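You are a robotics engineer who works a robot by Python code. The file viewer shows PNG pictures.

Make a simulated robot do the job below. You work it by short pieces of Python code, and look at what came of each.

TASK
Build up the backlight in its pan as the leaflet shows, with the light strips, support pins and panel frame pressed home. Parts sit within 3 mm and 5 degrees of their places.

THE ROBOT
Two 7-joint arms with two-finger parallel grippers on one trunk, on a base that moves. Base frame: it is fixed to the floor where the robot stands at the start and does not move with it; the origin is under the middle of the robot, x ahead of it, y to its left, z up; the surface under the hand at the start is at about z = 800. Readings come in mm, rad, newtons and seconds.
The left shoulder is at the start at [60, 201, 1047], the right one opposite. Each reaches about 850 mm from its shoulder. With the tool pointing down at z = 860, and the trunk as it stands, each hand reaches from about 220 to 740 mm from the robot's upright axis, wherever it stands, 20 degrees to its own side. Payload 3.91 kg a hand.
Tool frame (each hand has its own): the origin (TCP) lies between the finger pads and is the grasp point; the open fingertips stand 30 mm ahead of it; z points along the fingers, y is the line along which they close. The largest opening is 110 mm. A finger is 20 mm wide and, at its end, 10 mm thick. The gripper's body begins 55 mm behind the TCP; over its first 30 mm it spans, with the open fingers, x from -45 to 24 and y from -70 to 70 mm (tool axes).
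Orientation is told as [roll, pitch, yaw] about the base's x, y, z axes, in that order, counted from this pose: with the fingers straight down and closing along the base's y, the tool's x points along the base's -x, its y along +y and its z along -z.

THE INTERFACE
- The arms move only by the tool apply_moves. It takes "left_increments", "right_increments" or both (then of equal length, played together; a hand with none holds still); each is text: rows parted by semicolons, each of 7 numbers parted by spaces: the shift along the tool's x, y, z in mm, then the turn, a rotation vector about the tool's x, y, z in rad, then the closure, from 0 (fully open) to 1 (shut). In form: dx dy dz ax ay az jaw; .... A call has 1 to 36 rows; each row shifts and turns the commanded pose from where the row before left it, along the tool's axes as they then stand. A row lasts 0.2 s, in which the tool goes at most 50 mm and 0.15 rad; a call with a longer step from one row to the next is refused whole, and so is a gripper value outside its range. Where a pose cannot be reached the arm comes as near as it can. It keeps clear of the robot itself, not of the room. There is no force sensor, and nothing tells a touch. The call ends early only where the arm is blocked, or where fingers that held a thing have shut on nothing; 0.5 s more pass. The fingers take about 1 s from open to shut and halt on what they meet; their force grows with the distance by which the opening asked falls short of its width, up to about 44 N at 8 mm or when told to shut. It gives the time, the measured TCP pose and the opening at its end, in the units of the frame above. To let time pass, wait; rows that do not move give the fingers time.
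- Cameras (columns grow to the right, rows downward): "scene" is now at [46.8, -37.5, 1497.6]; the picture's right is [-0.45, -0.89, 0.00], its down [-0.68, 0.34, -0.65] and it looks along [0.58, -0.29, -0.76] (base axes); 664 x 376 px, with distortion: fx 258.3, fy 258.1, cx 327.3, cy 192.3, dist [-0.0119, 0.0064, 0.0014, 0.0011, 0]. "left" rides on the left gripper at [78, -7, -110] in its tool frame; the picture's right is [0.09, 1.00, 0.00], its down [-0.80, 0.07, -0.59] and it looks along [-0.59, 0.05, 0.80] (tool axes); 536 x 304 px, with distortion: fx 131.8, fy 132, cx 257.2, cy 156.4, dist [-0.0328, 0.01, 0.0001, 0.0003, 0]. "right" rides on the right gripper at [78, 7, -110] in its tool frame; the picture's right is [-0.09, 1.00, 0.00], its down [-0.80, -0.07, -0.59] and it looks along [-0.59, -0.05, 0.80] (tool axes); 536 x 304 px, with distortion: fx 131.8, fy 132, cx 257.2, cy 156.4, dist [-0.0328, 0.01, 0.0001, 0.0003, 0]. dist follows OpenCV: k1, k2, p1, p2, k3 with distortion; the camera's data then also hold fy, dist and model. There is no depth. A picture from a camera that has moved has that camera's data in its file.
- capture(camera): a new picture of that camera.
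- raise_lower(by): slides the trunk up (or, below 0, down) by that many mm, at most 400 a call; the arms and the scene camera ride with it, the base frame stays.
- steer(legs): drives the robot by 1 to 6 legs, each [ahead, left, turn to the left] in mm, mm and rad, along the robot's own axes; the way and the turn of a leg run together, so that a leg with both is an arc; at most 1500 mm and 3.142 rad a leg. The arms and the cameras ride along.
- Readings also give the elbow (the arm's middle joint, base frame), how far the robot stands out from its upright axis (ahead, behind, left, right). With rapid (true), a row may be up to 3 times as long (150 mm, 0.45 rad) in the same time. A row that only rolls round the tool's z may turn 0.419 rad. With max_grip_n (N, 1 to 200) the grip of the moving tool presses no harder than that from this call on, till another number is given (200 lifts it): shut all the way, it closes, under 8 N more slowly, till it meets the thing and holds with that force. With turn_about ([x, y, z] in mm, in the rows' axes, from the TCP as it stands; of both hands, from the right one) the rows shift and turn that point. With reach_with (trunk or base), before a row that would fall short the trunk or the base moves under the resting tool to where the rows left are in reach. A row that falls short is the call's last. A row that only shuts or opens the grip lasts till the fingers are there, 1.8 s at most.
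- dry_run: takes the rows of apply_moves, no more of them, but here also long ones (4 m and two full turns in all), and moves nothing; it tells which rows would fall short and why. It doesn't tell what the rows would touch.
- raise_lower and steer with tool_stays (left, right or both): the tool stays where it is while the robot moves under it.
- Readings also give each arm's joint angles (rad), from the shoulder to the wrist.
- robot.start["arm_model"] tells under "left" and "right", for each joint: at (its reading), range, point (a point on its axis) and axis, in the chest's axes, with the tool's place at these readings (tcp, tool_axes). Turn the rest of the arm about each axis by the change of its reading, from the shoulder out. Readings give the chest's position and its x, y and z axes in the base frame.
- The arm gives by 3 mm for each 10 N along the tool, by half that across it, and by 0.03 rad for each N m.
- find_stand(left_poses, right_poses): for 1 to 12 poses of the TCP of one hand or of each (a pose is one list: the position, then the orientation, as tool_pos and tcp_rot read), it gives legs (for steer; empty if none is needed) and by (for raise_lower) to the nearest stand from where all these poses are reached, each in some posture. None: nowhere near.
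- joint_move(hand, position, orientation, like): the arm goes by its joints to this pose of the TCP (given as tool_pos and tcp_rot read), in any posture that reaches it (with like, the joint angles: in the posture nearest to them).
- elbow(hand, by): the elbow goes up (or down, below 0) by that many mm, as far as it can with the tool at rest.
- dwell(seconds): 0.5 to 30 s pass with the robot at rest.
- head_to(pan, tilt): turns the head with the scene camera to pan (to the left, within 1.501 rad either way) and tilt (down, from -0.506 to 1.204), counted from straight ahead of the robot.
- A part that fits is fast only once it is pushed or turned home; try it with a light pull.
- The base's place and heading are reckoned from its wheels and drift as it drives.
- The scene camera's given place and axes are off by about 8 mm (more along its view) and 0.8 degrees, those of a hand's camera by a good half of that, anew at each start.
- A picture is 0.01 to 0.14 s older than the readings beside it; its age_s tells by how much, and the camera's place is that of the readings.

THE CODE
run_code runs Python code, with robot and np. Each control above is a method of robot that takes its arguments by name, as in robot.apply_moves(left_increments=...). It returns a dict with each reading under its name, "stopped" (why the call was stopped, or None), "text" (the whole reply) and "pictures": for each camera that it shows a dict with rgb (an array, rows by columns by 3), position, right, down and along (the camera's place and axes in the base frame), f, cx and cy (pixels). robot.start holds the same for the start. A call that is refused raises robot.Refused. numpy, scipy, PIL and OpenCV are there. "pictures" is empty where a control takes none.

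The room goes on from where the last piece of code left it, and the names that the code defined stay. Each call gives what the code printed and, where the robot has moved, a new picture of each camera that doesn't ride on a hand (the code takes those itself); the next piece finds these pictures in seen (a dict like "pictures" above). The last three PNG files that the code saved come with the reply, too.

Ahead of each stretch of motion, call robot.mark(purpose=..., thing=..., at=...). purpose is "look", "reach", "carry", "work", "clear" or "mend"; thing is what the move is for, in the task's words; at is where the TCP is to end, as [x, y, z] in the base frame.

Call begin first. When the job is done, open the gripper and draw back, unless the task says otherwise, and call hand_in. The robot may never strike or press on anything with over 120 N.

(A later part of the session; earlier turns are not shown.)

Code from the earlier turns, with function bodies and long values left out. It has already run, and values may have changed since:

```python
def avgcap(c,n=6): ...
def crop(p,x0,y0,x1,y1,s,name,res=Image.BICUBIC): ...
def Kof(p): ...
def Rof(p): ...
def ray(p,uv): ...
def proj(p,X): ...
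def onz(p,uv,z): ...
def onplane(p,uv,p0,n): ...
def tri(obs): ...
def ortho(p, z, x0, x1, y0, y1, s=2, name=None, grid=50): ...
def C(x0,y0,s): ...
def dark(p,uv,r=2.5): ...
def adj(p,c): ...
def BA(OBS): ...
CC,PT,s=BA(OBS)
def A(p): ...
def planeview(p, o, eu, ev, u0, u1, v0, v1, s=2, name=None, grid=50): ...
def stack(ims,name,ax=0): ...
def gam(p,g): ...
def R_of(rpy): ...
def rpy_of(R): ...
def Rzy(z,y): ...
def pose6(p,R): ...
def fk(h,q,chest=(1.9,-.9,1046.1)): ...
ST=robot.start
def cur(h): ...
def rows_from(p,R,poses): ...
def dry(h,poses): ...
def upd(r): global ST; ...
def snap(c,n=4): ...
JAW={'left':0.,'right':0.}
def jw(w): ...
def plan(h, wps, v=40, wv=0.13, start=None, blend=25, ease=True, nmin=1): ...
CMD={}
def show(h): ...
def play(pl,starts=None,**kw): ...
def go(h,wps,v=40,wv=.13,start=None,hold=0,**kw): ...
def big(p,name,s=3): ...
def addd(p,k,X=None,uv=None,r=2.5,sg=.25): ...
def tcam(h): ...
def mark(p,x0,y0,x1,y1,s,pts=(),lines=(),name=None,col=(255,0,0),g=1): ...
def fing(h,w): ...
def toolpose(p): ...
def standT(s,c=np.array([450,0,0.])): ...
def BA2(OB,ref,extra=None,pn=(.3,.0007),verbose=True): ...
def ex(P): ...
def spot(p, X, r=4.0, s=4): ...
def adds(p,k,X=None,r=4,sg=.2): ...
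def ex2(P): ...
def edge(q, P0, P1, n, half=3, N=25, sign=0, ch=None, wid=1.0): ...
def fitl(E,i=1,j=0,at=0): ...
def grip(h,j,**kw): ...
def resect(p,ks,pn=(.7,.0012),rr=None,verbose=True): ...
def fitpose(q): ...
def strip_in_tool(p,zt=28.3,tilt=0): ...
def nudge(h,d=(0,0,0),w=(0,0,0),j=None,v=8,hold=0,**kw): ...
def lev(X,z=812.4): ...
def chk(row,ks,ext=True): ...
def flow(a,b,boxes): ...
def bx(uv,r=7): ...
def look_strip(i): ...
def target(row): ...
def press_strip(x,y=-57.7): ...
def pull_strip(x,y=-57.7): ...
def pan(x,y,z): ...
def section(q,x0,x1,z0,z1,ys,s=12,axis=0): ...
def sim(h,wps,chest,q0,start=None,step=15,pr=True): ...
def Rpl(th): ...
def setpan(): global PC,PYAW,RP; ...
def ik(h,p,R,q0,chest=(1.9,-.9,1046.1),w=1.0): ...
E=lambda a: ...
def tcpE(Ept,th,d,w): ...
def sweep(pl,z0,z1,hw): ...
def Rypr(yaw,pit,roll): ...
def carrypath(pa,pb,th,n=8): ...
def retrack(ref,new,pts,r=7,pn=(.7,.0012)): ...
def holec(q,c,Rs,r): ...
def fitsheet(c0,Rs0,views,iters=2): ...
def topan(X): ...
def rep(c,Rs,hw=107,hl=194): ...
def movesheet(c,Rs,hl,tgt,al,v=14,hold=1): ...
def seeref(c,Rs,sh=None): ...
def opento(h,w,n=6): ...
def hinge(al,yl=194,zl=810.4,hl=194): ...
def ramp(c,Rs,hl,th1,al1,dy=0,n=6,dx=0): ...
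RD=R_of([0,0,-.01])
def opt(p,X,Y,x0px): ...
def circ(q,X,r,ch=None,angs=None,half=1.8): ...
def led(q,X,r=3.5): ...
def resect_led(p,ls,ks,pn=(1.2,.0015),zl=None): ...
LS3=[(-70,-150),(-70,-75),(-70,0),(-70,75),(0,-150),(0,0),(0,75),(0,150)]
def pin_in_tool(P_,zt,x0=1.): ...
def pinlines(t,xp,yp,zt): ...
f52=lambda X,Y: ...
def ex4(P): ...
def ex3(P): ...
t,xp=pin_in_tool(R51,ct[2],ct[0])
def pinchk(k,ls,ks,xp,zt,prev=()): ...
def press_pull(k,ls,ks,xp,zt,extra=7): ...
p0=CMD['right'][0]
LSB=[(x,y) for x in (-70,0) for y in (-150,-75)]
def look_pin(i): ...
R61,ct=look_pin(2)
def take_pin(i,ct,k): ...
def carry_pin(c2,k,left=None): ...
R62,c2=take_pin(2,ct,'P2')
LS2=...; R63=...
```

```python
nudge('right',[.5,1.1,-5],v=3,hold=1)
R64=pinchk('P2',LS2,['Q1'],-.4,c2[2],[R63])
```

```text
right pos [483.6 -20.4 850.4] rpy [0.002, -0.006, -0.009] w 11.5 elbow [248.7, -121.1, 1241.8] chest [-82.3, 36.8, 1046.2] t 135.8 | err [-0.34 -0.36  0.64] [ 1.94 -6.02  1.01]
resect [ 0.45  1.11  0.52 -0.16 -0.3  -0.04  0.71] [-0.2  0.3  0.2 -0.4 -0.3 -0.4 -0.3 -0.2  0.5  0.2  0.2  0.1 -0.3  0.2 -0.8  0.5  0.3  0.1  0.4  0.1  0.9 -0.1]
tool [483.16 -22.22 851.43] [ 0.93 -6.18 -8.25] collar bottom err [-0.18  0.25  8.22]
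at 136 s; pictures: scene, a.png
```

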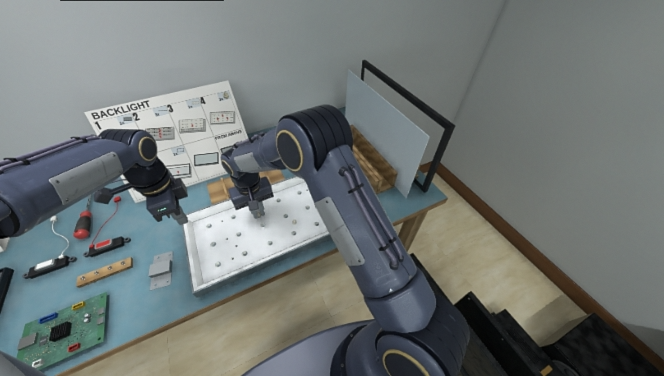

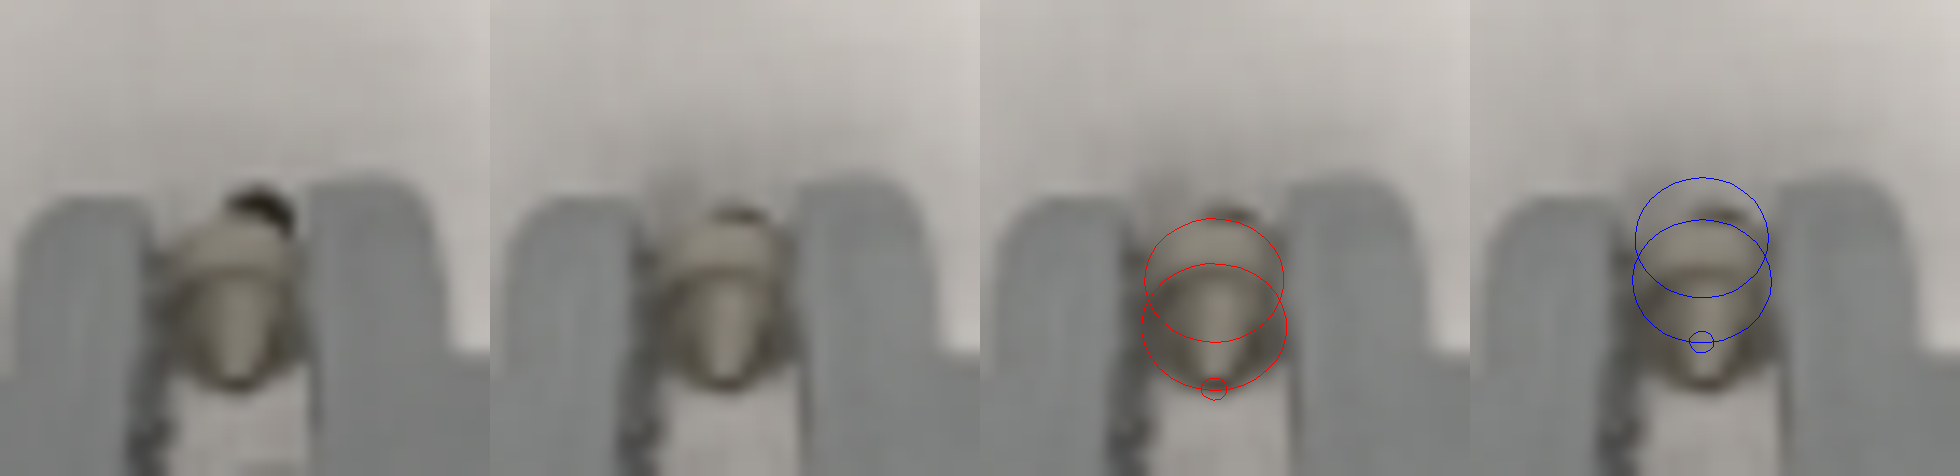

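```python
robot.mark(purpose='work',thing='support pin',at=[483.5,-22,843])
nudge('right',[.1,0,-10.5],v=2.2,hold=1,max_grip_n=44)
R65=pinchk('P2',LS2,['Q1'],-.4,c2[2],[R64]); p,R=fitpose(R65['fit'])
def press_pull(k,ls,ks,xp,zt,extra=7):
    nudge('right',[0,0,-extra],v=3.5,hold=2)
    Ra=pinchk(k,ls,ks,xp,zt); z1=cur('right')[0][2]
    p,R=CMD['right']
    go('right',[([p[0],p[1],z1-1.5],R,None)],start=CMD['right'],v=5)
    go('right',[([p[0],p[1],z1-1],R,jw(9))],start=CMD['right'],max_grip_n=4,hold=2)
    r=nudge('right',[0,0,4],v=1.4,hold=1)
    if r['stopped']: CMD['right']=cur('right')
    return pinchk(k,ls,ks,xp,zt,[Ra])
if p[2]-c2[2]-8-810.45<1: R66=press_pull('P2',LS2,['Q1'],-.4,c2[2])
```

```text
right pos [484.2 -20.1 842.9] rpy [-0.001, -0.002, -0.008] w 11.5 elbow [250.5, -120.6, 1235.8] chest [-82.8, 36.6, 1046.2] t 137.3 | err [ 0.16 -0.06  3.64] [-1.02 -1.99  2.  ]
resect [-0.61 -0.26  0.28  0.78 -0.23 -1.45  0.71] [-0.   0.6 -0.4 -0.1  1.2 -7.1 -0.5  0.3  0.5  0.4  0.1 -0.1 -0.6  0.1 -1.5 -0.   0.7 -0.4 -0.1 -0.   0.2 -0.2]
tool [483.37 -22.19 842.77] [-1.66 -3.12 -8.91] collar bottom err [-0.07  0.19 -0.44]
right pos [484.3 -20.2 842.8] rpy [-0.001, -0.001, -0.008] w 11.5 elbow [254.4, -118.8, 1236.7] chest [-83.2, 37.3, 1046.4] t 138.4 | err [ 0.26 -0.16 10.54] [-1.01 -0.99  2.  ]
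resect [-0.7   0.45 -0.35  0.39 -1.16 -0.14  0.7 ] [ 0.3  0.5 -0.2 -0.2  1.1 -7.  -0.8  0.1  0.3  0.2  0.  -0.2 -0.4  0.3 -1.8  0.3  0.6 -0.  -0.2  0.   0.1 -0.1]
tool [483.51 -22.21 842.55] [-1.06  0.06 -8.74] collar bottom err [-0.03  0.19 -0.66]
right pos [484.4 -20.2 842.8] rpy [-0.001, 0.0, -0.009] w 11.5 elbow [252.9, -119.7, 1238.0] chest [-80.9, 37.1, 1046.5] t 139.2 | err [ 0.36 -0.16  1.5 ] [-1.    0.01  1.  ]
right pos [484.4 -20.2 842.8] rpy [-0.003, 0.0, -0.01] w 12.2 elbow [250.9, -120.8, 1233.3] chest [-80.8, 37.1, 1046.7] t 140.0 | err [ 0.36 -0.16  1.  ] [-3.    0.03 -0.  ]
right pos [482.5 -20.2 844.9] rpy [-0.004, 0.004, -0.008] w 12.2 elbow [249.8, -120.0, 1235.9] chest [-80.6, 37.1, 1046.7] t 141.2 | err [-1.54 -0.16 -0.9 ] [-3.96  4.04  2.01]
resect [-0.91  0.21 -0.07  0.23 -0.59 -0.01  0.7 ] [ 0.2  0.2 -0.1  0.2  0.4 -4.1 -0.4 -0.1  0.2  0.1 -0.1 -0.  -0.3  0.2 -1.1  0.3  0.5  0.1 -0.3  0.5  0.3 -0.1]
tool [483.64 -22.13 844.41] [-5.09  3.94 -8.39] collar bottom err [-0.03  0.14  1.2 ]
at 141 s; pictures: scene, a.png
```

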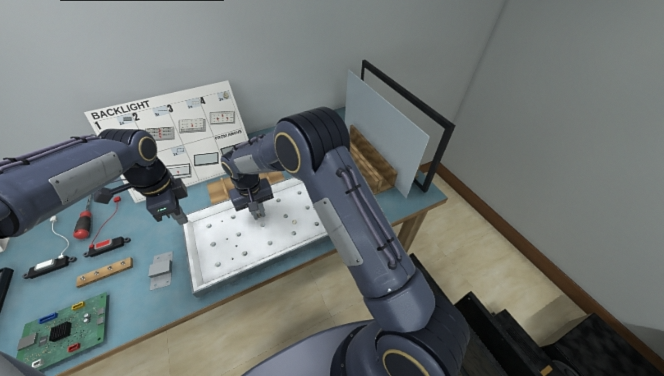

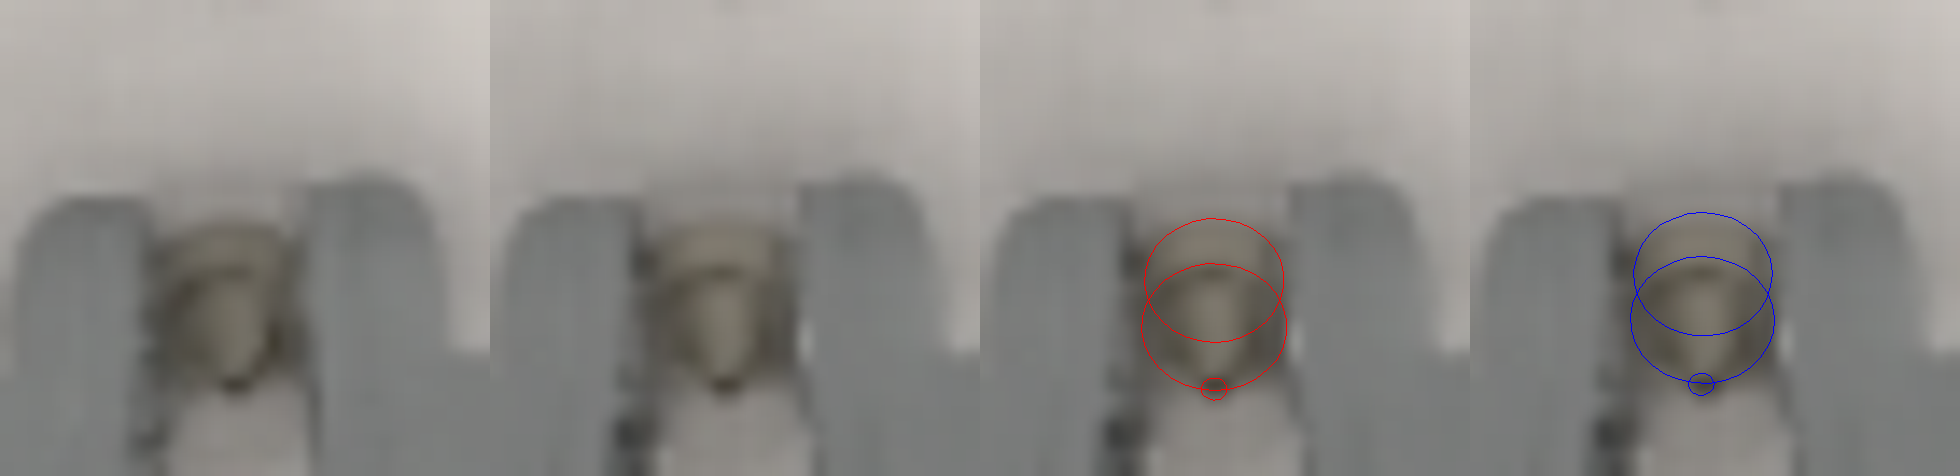

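```python
print(flow(R65,R66,[(253,134,261,147)]))
grip('right',jw(19),max_grip_n=44)
R67=pinchk('P2',LS2,['Q1'],-.4,c2[2],[R66]); print(flow(R66,R67,[(253,134,261,147)]))
nudge('right',[0,0,.7],hold=1)
grip('right',1)
R68=pinchk('P2',LS2,['Q1'],-.4,c2[2],[R67]); print(flow(R66,R68,[(253,134,261,147)]))
```

```text
[[-0.06  0.06]]
right pos [484.9 -19.9 846.7] rpy [0.005, 0.003, -0.008] w 19.1 elbow [251.2, -121.0, 1237.9] chest [-80.7, 37.2, 1046.8] t 142.0 | err [0.86 0.14 0.9 ] [5.03 2.95 1.99]
resect [-0.65 -0.58 -0.96  0.94 -0.72  0.25  0.7 ] [-0.3  0.1 -0.4  0.2  0.7 -5.7 -0.2 -0.2  0.4 -0.1  0.2  0.  -0.2  0.1 -1.1  0.6  0.7 -0.2 -0.3  0.1  0.2  0. ]
tool [484.63 -21.8  846.81] [ 3.9   1.07 -8.7 ] collar bottom err [1.05 0.76 3.6 ]
[[-0.52 -0.55]]
right pos [484.5 -20.2 846.9] rpy [0.005, 0.003, -0.008] w 19.1 elbow [249.0, -123.5, 1236.4] chest [-80.7, 37.2, 1046.7] t 142.5 | err [ 0.46 -0.16  0.4 ] [5.03 2.95 1.99]
right pos [483.8 -19.9 847.1] rpy [0.005, 0.003, -0.008] w 10.9 elbow [249.0, -123.5, 1236.4] chest [-80.7, 37.2, 1046.7] t 143.3 | err [-0.24  0.14  0.6 ] [5.03 2.95 1.99]
resect [-0.8   0.08  0.24  0.01 -0.19 -0.55  0.71] [ 0.   0.3 -0.1 -0.2 -0.4 -1.4 -0.4 -0.2  0.5  0.2  0.2  0.1 -0.  -0.  -1.   0.8  1.   0.1  0.1  0.6  0.3 -0. ]
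tool [483.84 -22.27 847.03] [ 3.95  3.83 -8.93] collar bottom err [0.17 0.29 3.81]
[[ 0.12 -0.95]]
at 143 s; pictures: scene, a.png
```

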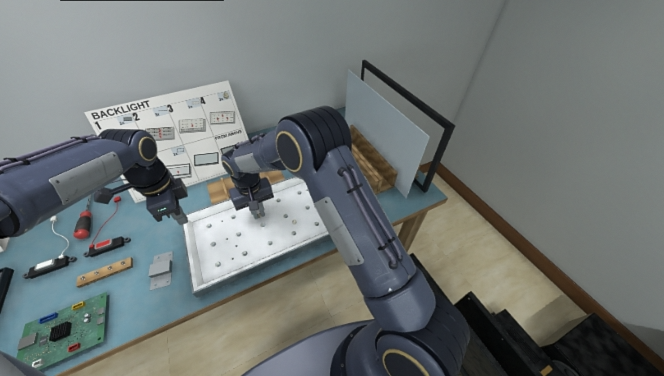

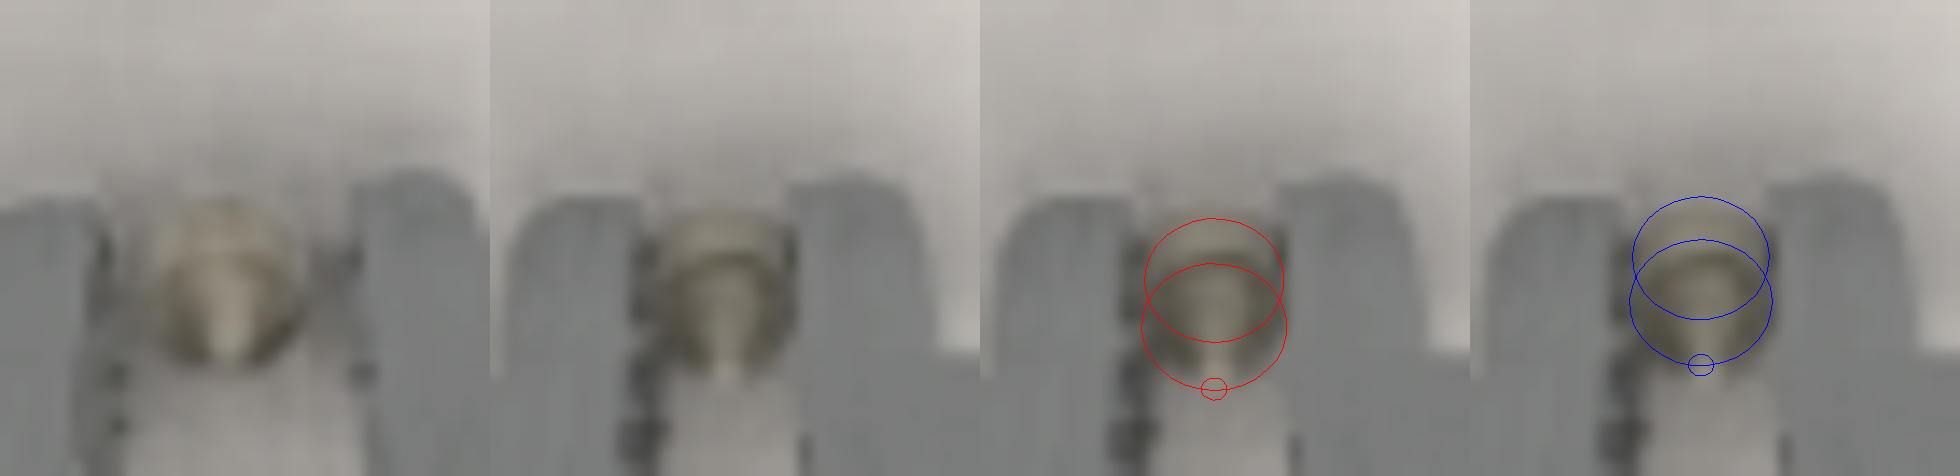

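```python
nudge('right',[0,0,9],v=3,hold=1)
zt2=c2[2]+2.6
R69=pinchk('P2',LS2,['Q1'],-.4,zt2,[R68]); pin_in_tool(R69,zt2,-.4)
```

```text
right pos [484.  -20.3 855.3] rpy [0.003, 0.003, -0.008] w 10.8 elbow [246.4, -121.8, 1242.9] chest [-80.8, 37.2, 1046.7] t 144.7 | err [-0.04 -0.26 -0.2 ] [3.03 2.97 2.  ]
resect [-0.09 -1.6  -0.18  0.38 -0.15 -0.54  0.71] [-0.1  0.4  0.2 -0.2 -0.2 -0.6 -0.3 -0.   0.1 -0.1  0.   0.2  0.  -0.3 -0.8  0.6  0.6  0.1  0.3 -0.1  0.4 -0.1]
tool [483.57 -21.19 856.35] [ 3.19  1.59 -8.81] collar bottom err [-0.03  1.36 10.54]
pin x [-0.95 -0.59 -0.69 -0.97 -0.83]
at 145 s; pictures: scene, a.png
```

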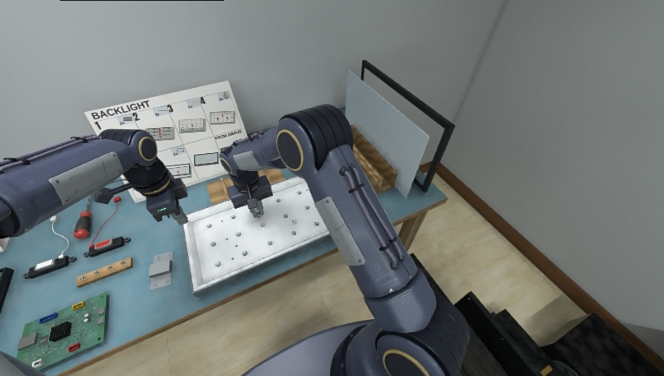

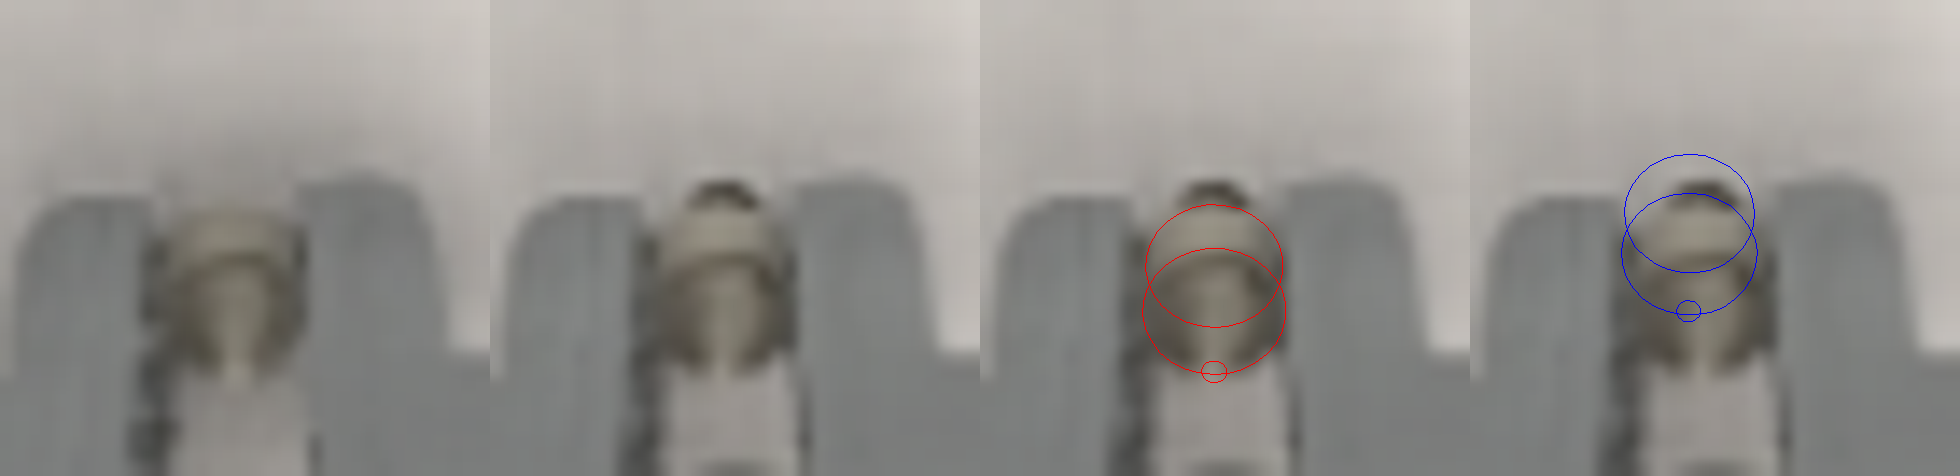

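```python
nudge('right',[0,-1.0,-4],v=2,hold=1)
R70=pinchk('P2',LS2,['Q1'],-.4,zt2); p,R=fitpose(R70['fit']); e=p+R@[-.4,.4,zt2+8]-PT['P2']
if np.hypot(e[0],e[1]-.2)<.9:
    nudge('right',[-e[0]*.6,-(e[1]-.2)*.6,-9],v=2.2,hold=1)
    R71=pinchk('P2',LS2,['Q1'],-.4,zt2,[R70]); p,R=fitpose(R71['fit'])
    if p[2]-zt2-8-810.45<1:
        nudge('right',[0,0,-7],v=3.5,hold=2); R72=pinchk('P2',LS2,['Q1'],-.4,zt2,[R70]); print(flow(R70,R72,[(253,134,261,146)]))
```

```text
right pos [483.3 -20.3 851.1] rpy [0.003, 0.001, -0.008] w 10.8 elbow [246.4, -120.7, 1241.7] chest [-80.7, 37.2, 1046.8] t 145.8 | err [-0.74  0.74 -0.4 ] [3.01 0.97 2.  ]
resect [-0.51  1.09 -0.16 -0.11 -0.28 -0.34  0.7 ] [-0.1  0.4  0.1 -0.3 -0.3 -0.6 -0.1 -0.1 -0.2 -0.1  0.5  0.3 -0.3  0.3 -0.8  0.7  0.3  0.1  0.8 -0.2  0.5 -0.1]
tool [483.7  -22.18 852.81] [ 2.85  0.6  -9.06] collar bottom err [0.13 0.35 7.  ]
right pos [483.1 -20.4 843.8] rpy [0.003, 0.001, -0.008] w 10.8 elbow [250.1, -119.9, 1237.7] chest [-81.0, 37.2, 1046.7] t 147.4 | err [-0.86  0.73  1.3 ] [3.01 0.97 2.  ]
resect [ 0.7   0.68 -1.58  0.16 -0.14  0.14  0.7 ] [ 0.2  0.1 -0.1 -0.   0.1 -3.1 -0.4 -0.   0.4  0.   0.2  0.3 -0.2  0.2 -1.1  0.6  0.6 -0.1  0.2  0.6  0.4 -0. ]
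tool [483.74 -22.15 845.44] [ 2.61  1.61 -8.55] collar bottom err [ 0.14  0.38 -0.38]
right pos [483.1 -20.7 843.3] rpy [0.005, 0.001, -0.008] w 10.2 elbow [251.2, -122.0, 1235.4] chest [-83.5, 38.2, 1046.6] t 148.4 | err [-0.86  0.43  7.8 ] [5.01 0.95 2.  ]
resect [ 0.61  0.48 -1.38  0.36 -0.05  0.24  0.7 ] [ 0.1  0.3 -0.3 -0.1  0.4 -4.2 -0.4 -0.2  0.7  0.   0.1 -0.  -0.2  0.2 -0.8  0.6  0.6  0.2 -0.3  0.3  0.3 -0.1]
tool [483.73 -22.49 844.68] [ 3.98  1.24 -8.68] collar bottom err [ 0.15  0.08 -1.13]
[[-0.09  0.34]]
at 148 s; pictures: scene, a.png
```

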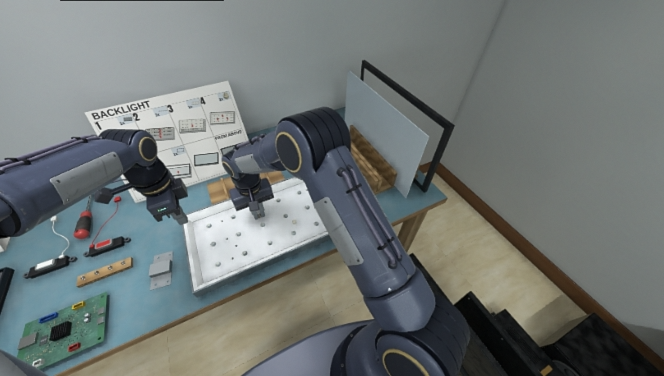

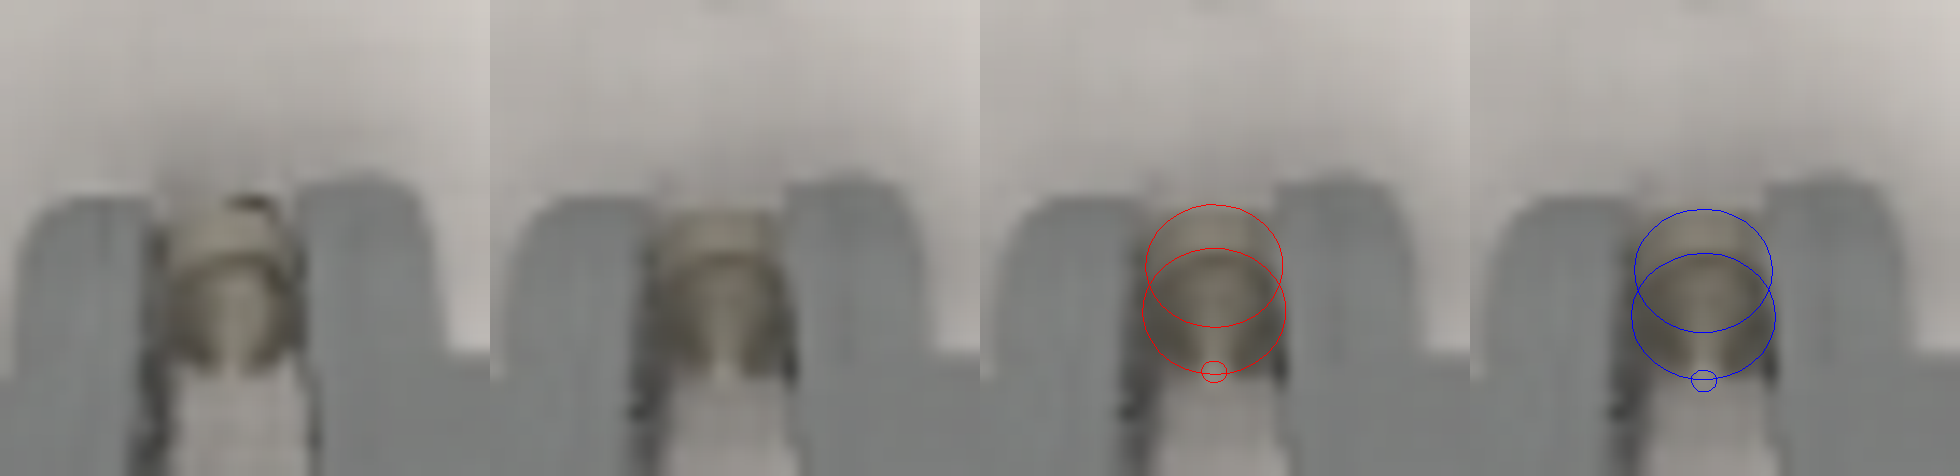

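```python
nudge('right',[0,0,-3],v=3,hold=1)
p,R=CMD['right']; z1=cur('right')[0][2]
go('right',[([p[0],p[1],z1-1.5],R,None)],start=CMD['right'],v=5)
go('right',[([p[0],p[1],z1-1],R,jw(9))],start=CMD['right'],max_grip_n=4,hold=2)
R73=pinchk('P2',LS2,['Q1'],-.4,zt2)
r=nudge('right',[0,0,5],v=1.4,hold=1)
if r['stopped']: CMD['right']=cur('right')
R74=pinchk('P2',LS2,['Q1'],-.4,zt2,[R73]); print(flow(R73,R74,[(253,134,261,146)]))
```

```text
right pos [482.9 -20.6 843.3] rpy [0.005, -0.004, -0.009] w 10.2 elbow [252.7, -119.1, 1235.3] chest [-84.0, 38.3, 1046.7] t 149.0 | err [-1.06  0.53 10.8 ] [ 4.96 -4.05  1.01]
right pos [483.  -20.6 843.3] rpy [0.003, -0.004, -0.009] w 10.2 elbow [253.2, -121.7, 1238.7] chest [-82.3, 36.9, 1044.8] t 149.8 | err [-0.96  0.53  1.5 ] [ 2.96 -4.03  1.01]
right pos [484.3 -21.1 844.3] rpy [0.001, -0.004, -0.01] w 12.0 elbow [250.0, -117.5, 1236.7] chest [-82.2, 36.9, 1045.1] t 150.6 | err [0.34 0.03 2.  ] [ 0.96 -4.01  0.  ]
resect [-0.4   1.11  0.92  0.14 -0.34  0.05  0.71] [ 0.1  0.4 -0.2 -0.1  0.4 -4.7 -0.3 -0.2  0.4  0.1 -0.1  0.2 -0.2 -0.1 -1.   0.6  0.7  0.  -0.3  0.2  0.3  0.1]
tool [483.51 -22.48 844.66] [ 0.54 -4.23 -7.63] collar bottom err [ 0.11 -0.02 -1.15]
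right pos [484.4 -21.  847.6] rpy [0.0, -0.003, -0.01] w 12.1 elbow [249.7, -118.2, 1240.2] chest [-81.8, 36.7, 1045.1] t 152.0 | err [0.44 0.13 0.3 ] [-0.03 -3.   -0.  ]
resect [-1.26  0.62 -0.18  0.06 -0.64 -0.65  0.7 ] [-0.1  0.1  0.   0.  -0.3 -1.  -0.4  0.1  0.2  0.1  0.3  0.1 -0.1  0.4 -1.1  0.5  0.8  0.1  0.2  0.   0.5 -0.1]
tool [483.45 -22.52 847.14] [-2.8  -1.32 -8.03] collar bottom err [-0.05 -0.19  1.32]
[[-0.1 -0. ]]
at 152 s; pictures: scene, a.png
```

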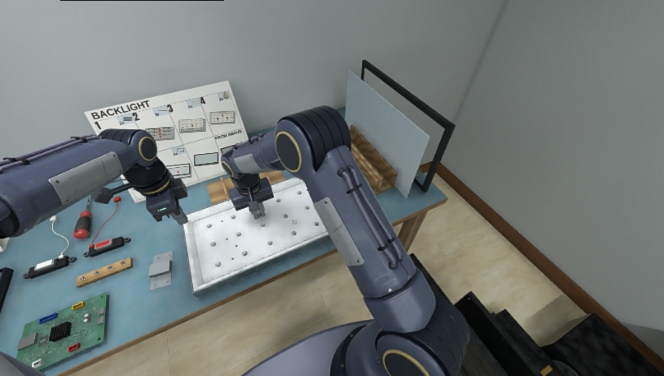

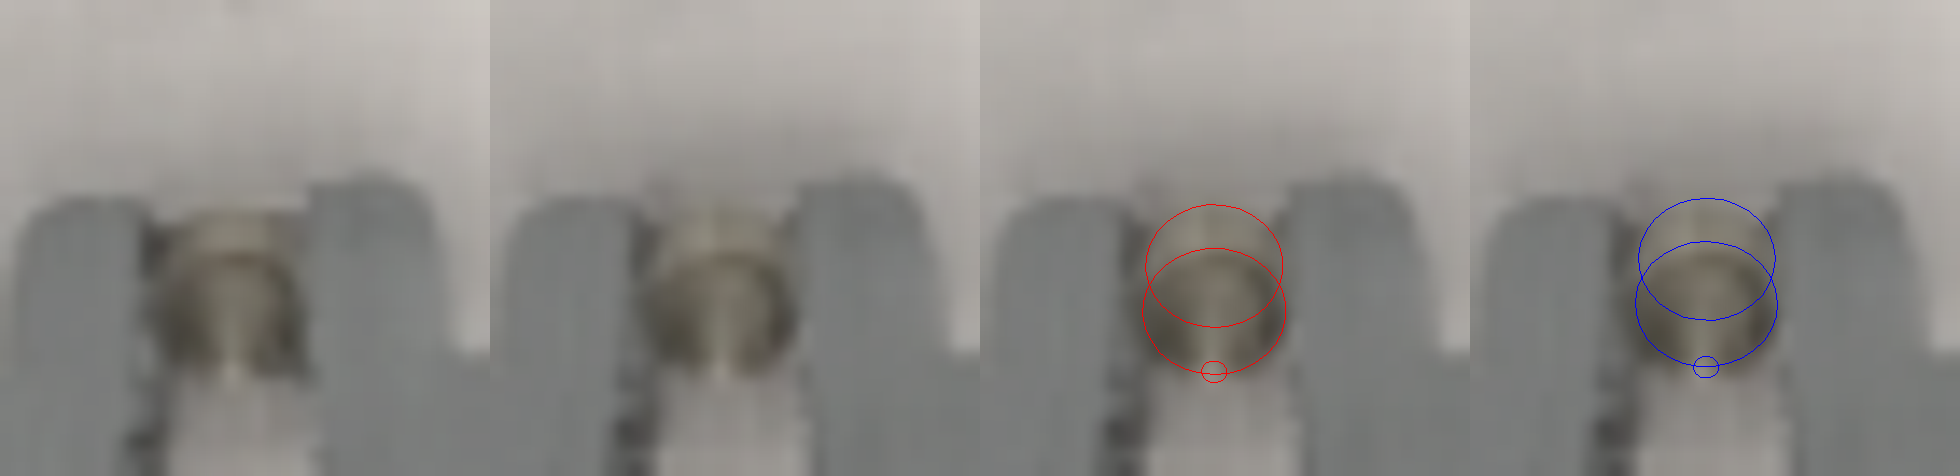

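```python
grip('right',1,max_grip_n=44)
p,R=CMD['right']
go('right',[([p[0],p[1],856],R,None),([p[0],p[1],851.5],R,None)],start=CMD['right'],v=3,hold=1)
zt2-=.5
R75=pinchk('P2',LS2,['Q1'],-.4,zt2); p,R=fitpose(R75['fit']); e=p+R@[-.4,.4,zt2+8]-PT['P2']
if np.hypot(e[0],e[1]-.2)<1.0:
    nudge('right',[-e[0]*.6,-(e[1]-.2)*.6,-10],v=2.2,hold=1)
    R76=pinchk('P2',LS2,['Q1'],-.4,zt2,[R75]); p,R=fitpose(R76['fit'])
    if p[2]-zt2-8-810.45<1:
        nudge('right',[0,0,-10],v=3.5,hold=3); R77=pinchk('P2',LS2,['Q1'],-.4,zt2,[R75]); print(flow(R75,R77,[(253,134,261,146)]))
```

```text
right pos [484.4 -21.  847.7] rpy [0.0, -0.003, -0.01] w 10.3 elbow [249.7, -118.2, 1240.2] chest [-81.8, 36.7, 1045.1] t 152.7 | err [0.44 0.13 0.4 ] [-0.03 -3.   -0.  ]
right pos [483.9 -20.4 851.8] rpy [0.0, -0.003, -0.01] w 10.2 elbow [247.7, -119.8, 1241.5] chest [-82.1, 36.7, 1045.1] t 154.4 | err [-0.06  0.73  0.3 ] [-0.03 -3.   -0.  ]
resect [ 0.15 -0.37 -1.06  0.38 -0.81 -0.29  0.7 ] [-0.2 -0.   0.1 -0.3 -0.1 -0.5 -0.3 -0.1  0.2  0.1  0.4  0.3 -0.1  0.1 -1.3  0.4  1.1  0.4  0.1 -0.1  0.5  0.1]
tool [483.39 -22.48 853.13] [-2.92 -2.32 -7.55] collar bottom err [-0.07 -0.14  7.82]
right pos [482.5 -21.  845.1] rpy [0.0, -0.003, -0.01] w 10.2 elbow [248.6, -117.0, 1236.7] chest [-82.5, 36.8, 1045.2] t 155.9 | err [-1.5  -0.08  3.6 ] [-0.03 -3.   -0.  ]
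resect [-0.76  0.04 -0.98  0.65  0.2  -1.65  0.7 ] [-0.3  0.4 -0.1 -0.1  0.2 -4.3 -0.1  0.2  0.4  0.2 -0.   0.2 -0.1  0.1 -1.1  0.1  1.  -0.  -0.3  0.1  0.5 -0.1]
tool [483.45 -22.4  844.8 ] [-3.27 -2.17 -8.13] collar bottom err [-0.02 -0.08 -0.51]
right pos [482.7 -20.9 845. ] rpy [-0.003, 0.0, -0.009] w 10.2 elbow [252.3, -119.5, 1235.0] chest [-85.1, 37.4, 1047.1] t 157.4 | err [-1.3   0.02 13.5 ] [-3.    0.03  1.  ]
resect [-0.01  0.5  -0.88  0.49 -0.66 -0.48  0.7 ] [-0.1  0.3  0.   0.2  0.6 -4.3 -0.5  0.1  0.2  0.1  0.2  0.1 -0.2 -0.2 -1.8  0.4  1.   0.1 -0.3  0.1  0.3 -0. ]
tool [483.62 -22.39 844.73] [-2.62  0.03 -7.68] collar bottom err [ 0.07 -0.04 -0.59]
[[0.02 0.12]]
at 157 s; pictures: scene, a.png
```

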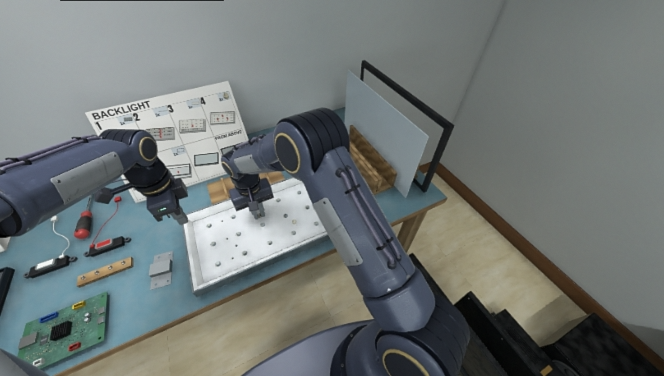

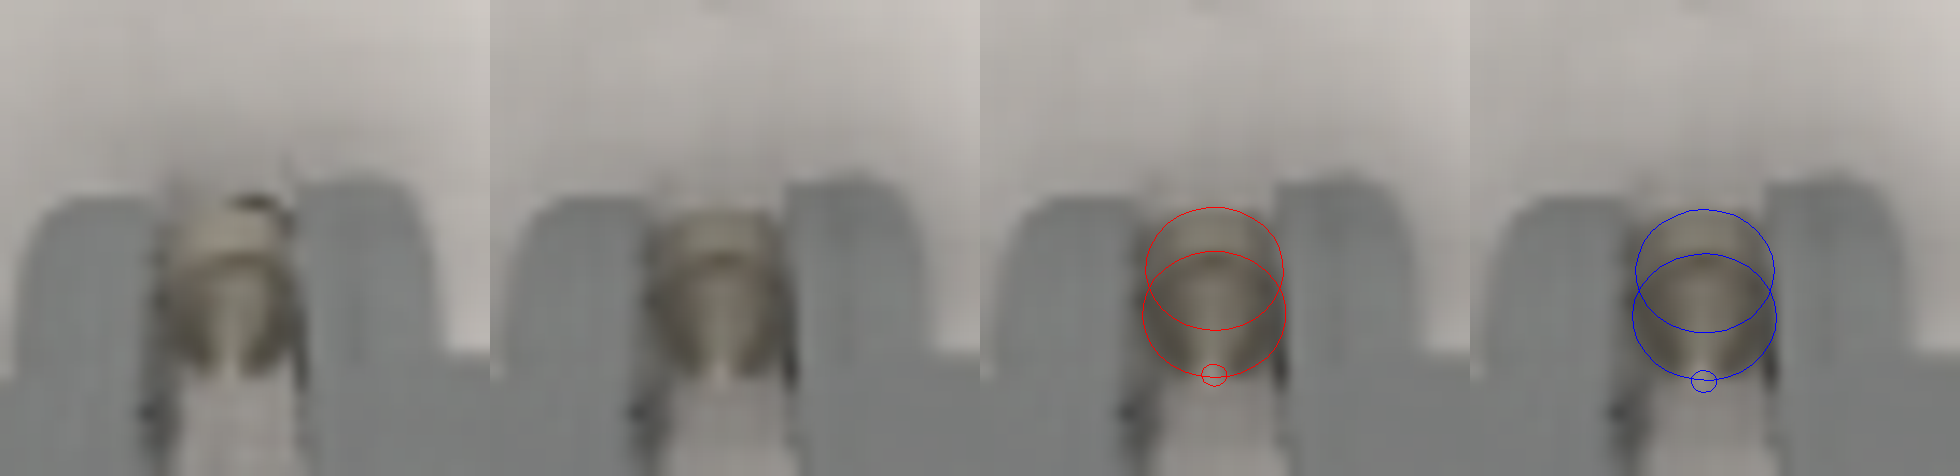

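```python
import inspect
print(CMD,JAW,zt2,LS2,LS3,PT)
print(cur('right'),cur('left'))
```

```text
{'right': (array([484.  , -20.92, 831.5 ]), array([[-1.  ,  0.01,  0.  ],
       [ 0.01,  1.  ,  0.  ],
       [ 0.  ,  0.  , -1.  ]]))} {'left': 1.0, 'right': 1.0} 26.906980766297057 [(-70, -75), (-70, 0), (-70, 75), (0, -150), (0, -75), (0, 0), (0, 75), (0, 150), (70, -75), (70, 75)] [(-70, -150), (-70, -75), (-70, 0), (-70, 75), (0, -150), (0, 0), (0, 75), (0, 150)] {'A1': array([520.25,  87.45, 809.4 ]), 'A2': array([450.27,  88.24, 809.41]), 'A3': array([380.29,  89.04, 809.4 ]), 'B1': array([ 517.47, -200.7 ,  809.41]), 'B2': array([ 447.52, -199.9 ,  809.42]), 'B3': array([ 377.57, -199.09,  809.38]), 'P1': array([414.89,  68.63, 808.14]), 'P2': array([483.95, -22.04, 808.11]), 'P3': array([ 413.05, -111.2 ,  808.15]), 'panFL': array([581.95, 196.18, 829.94]), 'panFR': array([ 576.83, -240.95,  831.29]), 'panNR': array([ 314.03, -239.94,  836.07]), 'panNL': array([319.97, 198.87, 827.75]), 'tabNR': array([ 280.26, -618.08,  794.02]), 'refNB': array([ 353.89, -403.46,  814.52]), 'refNT': array([ 355.65, -406.25, 1026.36]), 'refFB': array([ 740.73, -404.27,  813.  ]), 'difNB': array([ 332.95, -476.39,  814.2 ]), 'difNT': array([ 334.72, -481.47, 1065.4 ]), 'frNT': array([ 325.28, -552.09, 1082.02]), 'frNB': array([ 324.72, -547.85,  813.72]), 'pin1': array([ 340.42, -299.37,  822.09]), 'pin2': array([ 379.96, -300.01,  822.06]), 'pin3': array([ 421.84, -301.26,  819.84]), 'con1': array([616.46, 154.81, 812.92]), 'con2': array([657.07, 154.76, 812.49]), 'con3': array([696.25, 154.45, 813.55]), 'end1': array([ 613.61, -211.45,  812.34]), 'end2': array([ 653.78, -212.01,  811.5 ]), 'end3': array([ 693.46, -212.17,  812.23]), 'G1': array([ 614.41, -200.46,  812.85]), 'G2':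 array([ 654.74, -201.46,  812.85]), 'G3': array([ 695.06, -201.6 ,  812.85]), 'H1': array([617.4 ,  86.76, 812.85]), 'H2': array([657.46,  86.42, 812.84]), 'H3': array([697.49,  86.  , 812.85]), 'difFT': array([ 761.  , -484.33, 1067.84]), 'refFT': array([ 762.27, -420.69, 1012.84]), 'Q1': array([414.91,  70.06, 810.46]), 'b1': array([ 517.51, -200.69,  809.71]), 'Q2': array([483.73, -20.92, 810.5 ]), 'b2': array([ 447.52, -199.92,  809.7 ]), 'Q3': array([ 412.98, -110.2 ,  810.47]), 'b3': array([ 377.33, -199.13,  809.7 ]), 'c1': array([ 341.13, -300.19,  819.42]), 't1': array([ 341.12, -300.18,  829.39]), 'c2': array([ 380.92, -300.72,  819.44]), 't2': array([ 380.92, -300.72,  829.39]), 'c3': array([ 420.67, -301.34,  819.43]), 't3': array([ 418.72, -301.27,  833.68]), 'h3': array([ 420.68, -301.34,  811.42]), 'L-70_-150': array([ 377.33, -170.98,  816.15]), 'L-70_-75': array([378.2 , -96.02, 816.16]), 'L-70_0': array([379.04, -21.04, 816.17]), 'L0_-150': array([ 447.31, -171.74,  816.15]), 'L0_-75': array([448.26, -96.77, 816.16]), 'L0_0': array([449.05, -21.78, 816.17]), 'L70_-150': array([ 517.58, -172.11,  816.2 ]), 'L70_-75': array([518.31, -97.36, 816.18]), 'L70_0': array([518.92, -22.29, 816.17]), 'L-70_75': array([379.86,  54.02, 816.17]), 'L0_75': array([449.75,  53.29, 816.17]), 'L0_150': array([450.47, 128.4 , 816.19])}
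(array([482.7, -20.9, 845. ]), array([[-1.  ,  0.01, -0.  ],
       [ 0.01,  1.  , -0.  ],
       [ 0.  , -0.  , -1.  ]])) (array([449.6, 157.2, 978.9]), array([[ 0.02,  1.  , -0.  ],
       [ 1.  , -0.02, -0.  ],
       [-0.  ,  0.  , -1.  ]]))
at 157 s; pictures: none, as the robot has not moved
```

```python
robot.mark(purpose='work',thing='support pin',at=[484,-21,845.3])
Ra=pinchk('P2',LS2,['Q1'],-.4,zt2)
p,R=CMD['right']
go('right',[([p[0],p[1],842.5],R,None)],start=CMD['right'],v=5)
go('right',[([p[0],p[1],843],R,jw(9))],start=CMD['right'],max_grip_n=4,hold=2)
Rb=pinchk('P2',LS2,['Q1'],-.4,zt2)
r=nudge('right',[0,0,2.5],v=1.3,hold=1)
if r['stopped']: CMD['right']=cur('right')
Rc=pinchk('P2',LS2,['Q1'],-.4,zt2,[Ra])
```

```text
resect [-0.02  0.51 -0.89  0.52 -0.69 -0.41  0.7 ] [-0.1  0.2  0.   0.3  0.6 -4.3 -0.5  0.1  0.2  0.1  0.2  0.1 -0.2 -0.2 -1.7  0.3  0.9 -0.1 -0.4  0.2  0.3 -0. ]
tool [483.62 -22.4  844.73] [-2.6   0.06 -7.75] collar bottom err [ 0.07 -0.05 -0.59]
right pos [482.8 -20.9 845. ] rpy [-0.003, 0.002, -0.009] w 10.2 elbow [250.2, -119.5, 1234.3] chest [-82.4, 37.5, 1044.8] t 158.4 | err [-1.2   0.02  2.5 ] [-2.98  2.03  1.  ]
right pos [482.8 -21.  845. ] rpy [-0.002, 0.003, -0.009] w 12.0 elbow [250.2, -119.5, 1234.3] chest [-82.1, 37.5, 1045.0] t 159.2 | err [-1.2  -0.08  2.  ] [-1.97  3.02  1.  ]
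resect [-0.55  0.66 -0.37  0.39 -0.33 -0.69  0.7 ] [-0.1  0.4 -0.1  0.1  0.5 -4.2 -0.4  0.   0.3  0.1  0.1  0.2 -0.3 -0.1 -1.1  0.3  0.8 -0.  -0.2  0.1  0.3 -0. ]
tool [483.76 -22.46 844.76] [-1.71  3.08 -7.79] collar bottom err [ 0.11 -0.09 -0.56]
Traceback (most recent call last):
  File "code11", line 37, in play
    for h in pl: show(h)
                 ~~~~^^^
  File "code11", line 25, in show
    p,R=cur(h); s='%s pos %s rpy %s w %.1f elbow %s chest %s t %.1f'%(h,p,ST[h+'_tcp_rot'],ST[h+'_width'],ST[h+'_elbow'],ST['chest position'],ST['time'])
        ~~~^^^
  File "code7", line 19, in cur
    def cur(h): return np.array(ST[h+'_tool_pos'],float),R_of(ST[h+'_tcp_rot'])
                                                         ~~~~^^^^^^^^^^^^^^^^^^
  File "code6", line 7, in R_of
    def R_of(rpy): return Rot.from_euler('xyz',rpy).as_matrix()@Rb
                          ~~~~~~~~~~~~~~~~~~~~~~~~~~~~~~~~~~~~~^~~
ValueError: matmul: Input operand 1 does not have enough dimensions (has 0, gufunc core with signature (n?,k),(k,m?)->(n?,m?) requires 1)
at 160 s; pictures: scene, a.png
```

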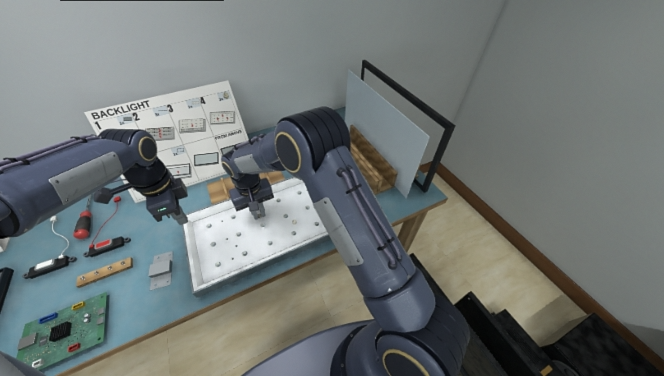

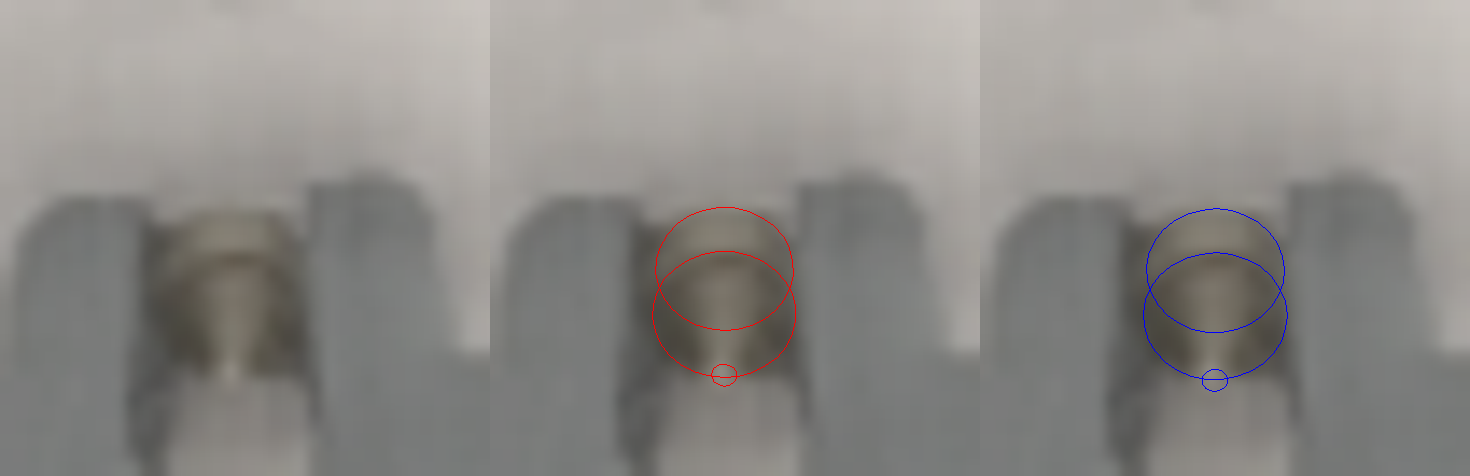

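```python
Rb_pic=Rb; Rb=np.diag([-1.,1,-1])
show('right'); print(CMD['right'][0])
Pc_=pinchk('P2',LS2,['Q1'],-.4,zt2,[Ra])
```

```text
right pos [482.8 -21.  845. ] rpy [-0.002, 0.001, -0.009] w 12.2 elbow [250.2, -119.5, 1234.3] chest [-81.8, 37.0, 1046.2] t 160.1 | err [-1.2  -0.08 -0.5 ] [-1.99  1.02  1.  ]
[484.   -20.92 845.5 ]
resect [-0.53  0.63 -0.42  0.36 -0.33 -0.63  0.7 ] [-0.1  0.4  0.   0.3  0.5 -4.2 -0.4 -0.1  0.2  0.1 -0.   0.1 -0.2 -0.2 -1.   0.3  0.9  0.1 -0.2  0.1  0.2 -0.1]
tool [483.7  -22.46 844.75] [-1.79  2.27 -7.87] collar bottom err [ 0.08 -0.09 -0.57]
at 160 s; pictures: a.png
```

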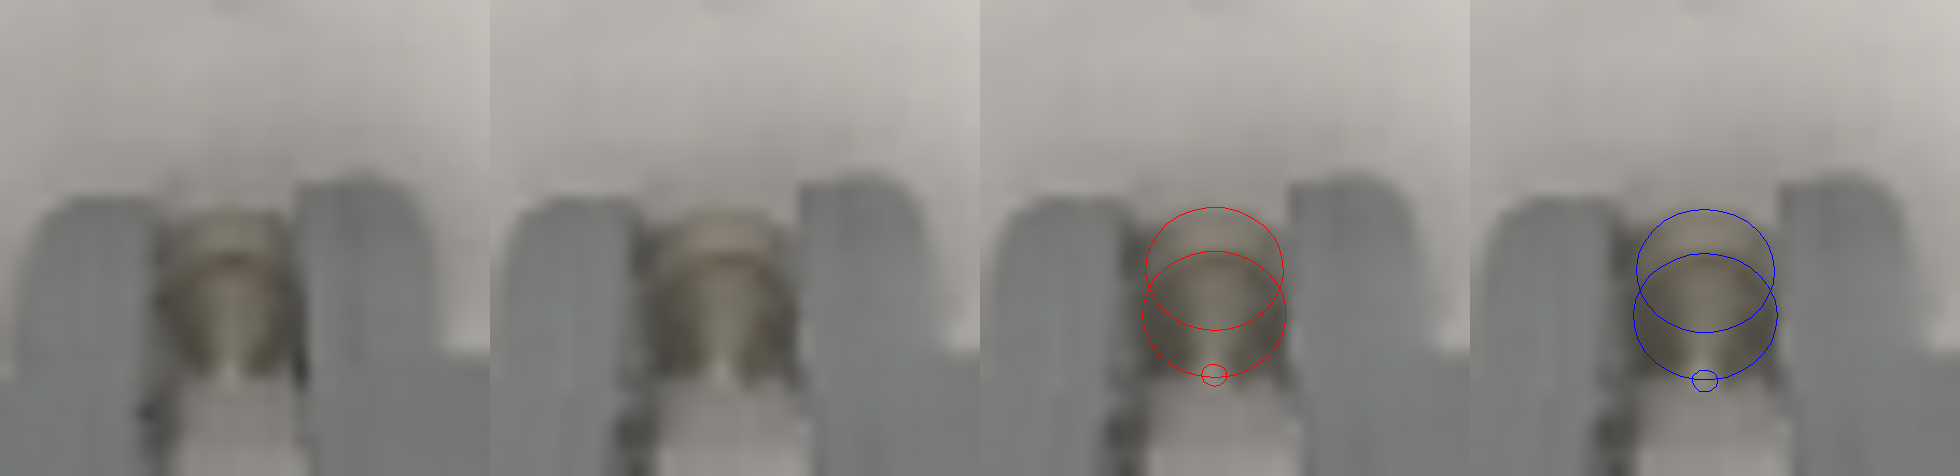

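```python
robot.mark(purpose='clear',thing='support pin',at=[484,-21,880])
p,R=CMD['right']
go('right',[([p[0],p[1],844],RD,jw(26))],start=CMD['right'],max_grip_n=40,hold=2)
robot.mark(purpose='reach',thing='support pin',at=[341,-299,846])
p0=CMD['right'][0]; tg=np.array([341.,-299,853]); d=(tg-p0)*[1,1,0]; d/=np.linalg.norm(d)
go('right',[(p0+[0,0,22],RD,None,12),(p0+d*12+[0,0,42],RD,None,25),(np.r_[(tg-40*d)[:2],888],RD,jw(22)),(tg-2*d+[0,0,16],RD,None,25),(tg,RD,None,9)],start=CMD['right'],hold=1)
R_,ct=look_pin(1)
```

```text
right pos [482.  -20.6 844.7] rpy [-0.002, 0.003, -0.009] w 26.3 elbow [250.2, -119.5, 1234.3] chest [-82.1, 37.0, 1046.2] t 161.2 | err [-2.    0.32  0.7 ] [-1.97  3.02  1.  ]
right pos [ 342.7 -298.9  853.4] rpy [0.001, 0.002, -0.009] w 23.1 elbow [156.6, -281.3, 1307.4] chest [-81.7, 35.9, 1045.7] t 164.9 | err [1.7 0.1 0.4] [1.02 1.99 1.  ]
resect [-0.22  1.04  0.55 -0.16 -0.34  0.14  0.7 ] [  0.2   0.4  -0.2   0.3 -19.1  13.1  -0.3  -0.1   5.8  -2.7]
tool [ 342.48 -300.02  852.33] [ 0.45  1.82 -8.25] pin [ 340.21 -300.3   819.42] 6.26855220405076 in tool [ 2.2  -0.31 32.91] [ 1.29 -0.19 32.91]
at 165 s; pictures: scene, a.png
```

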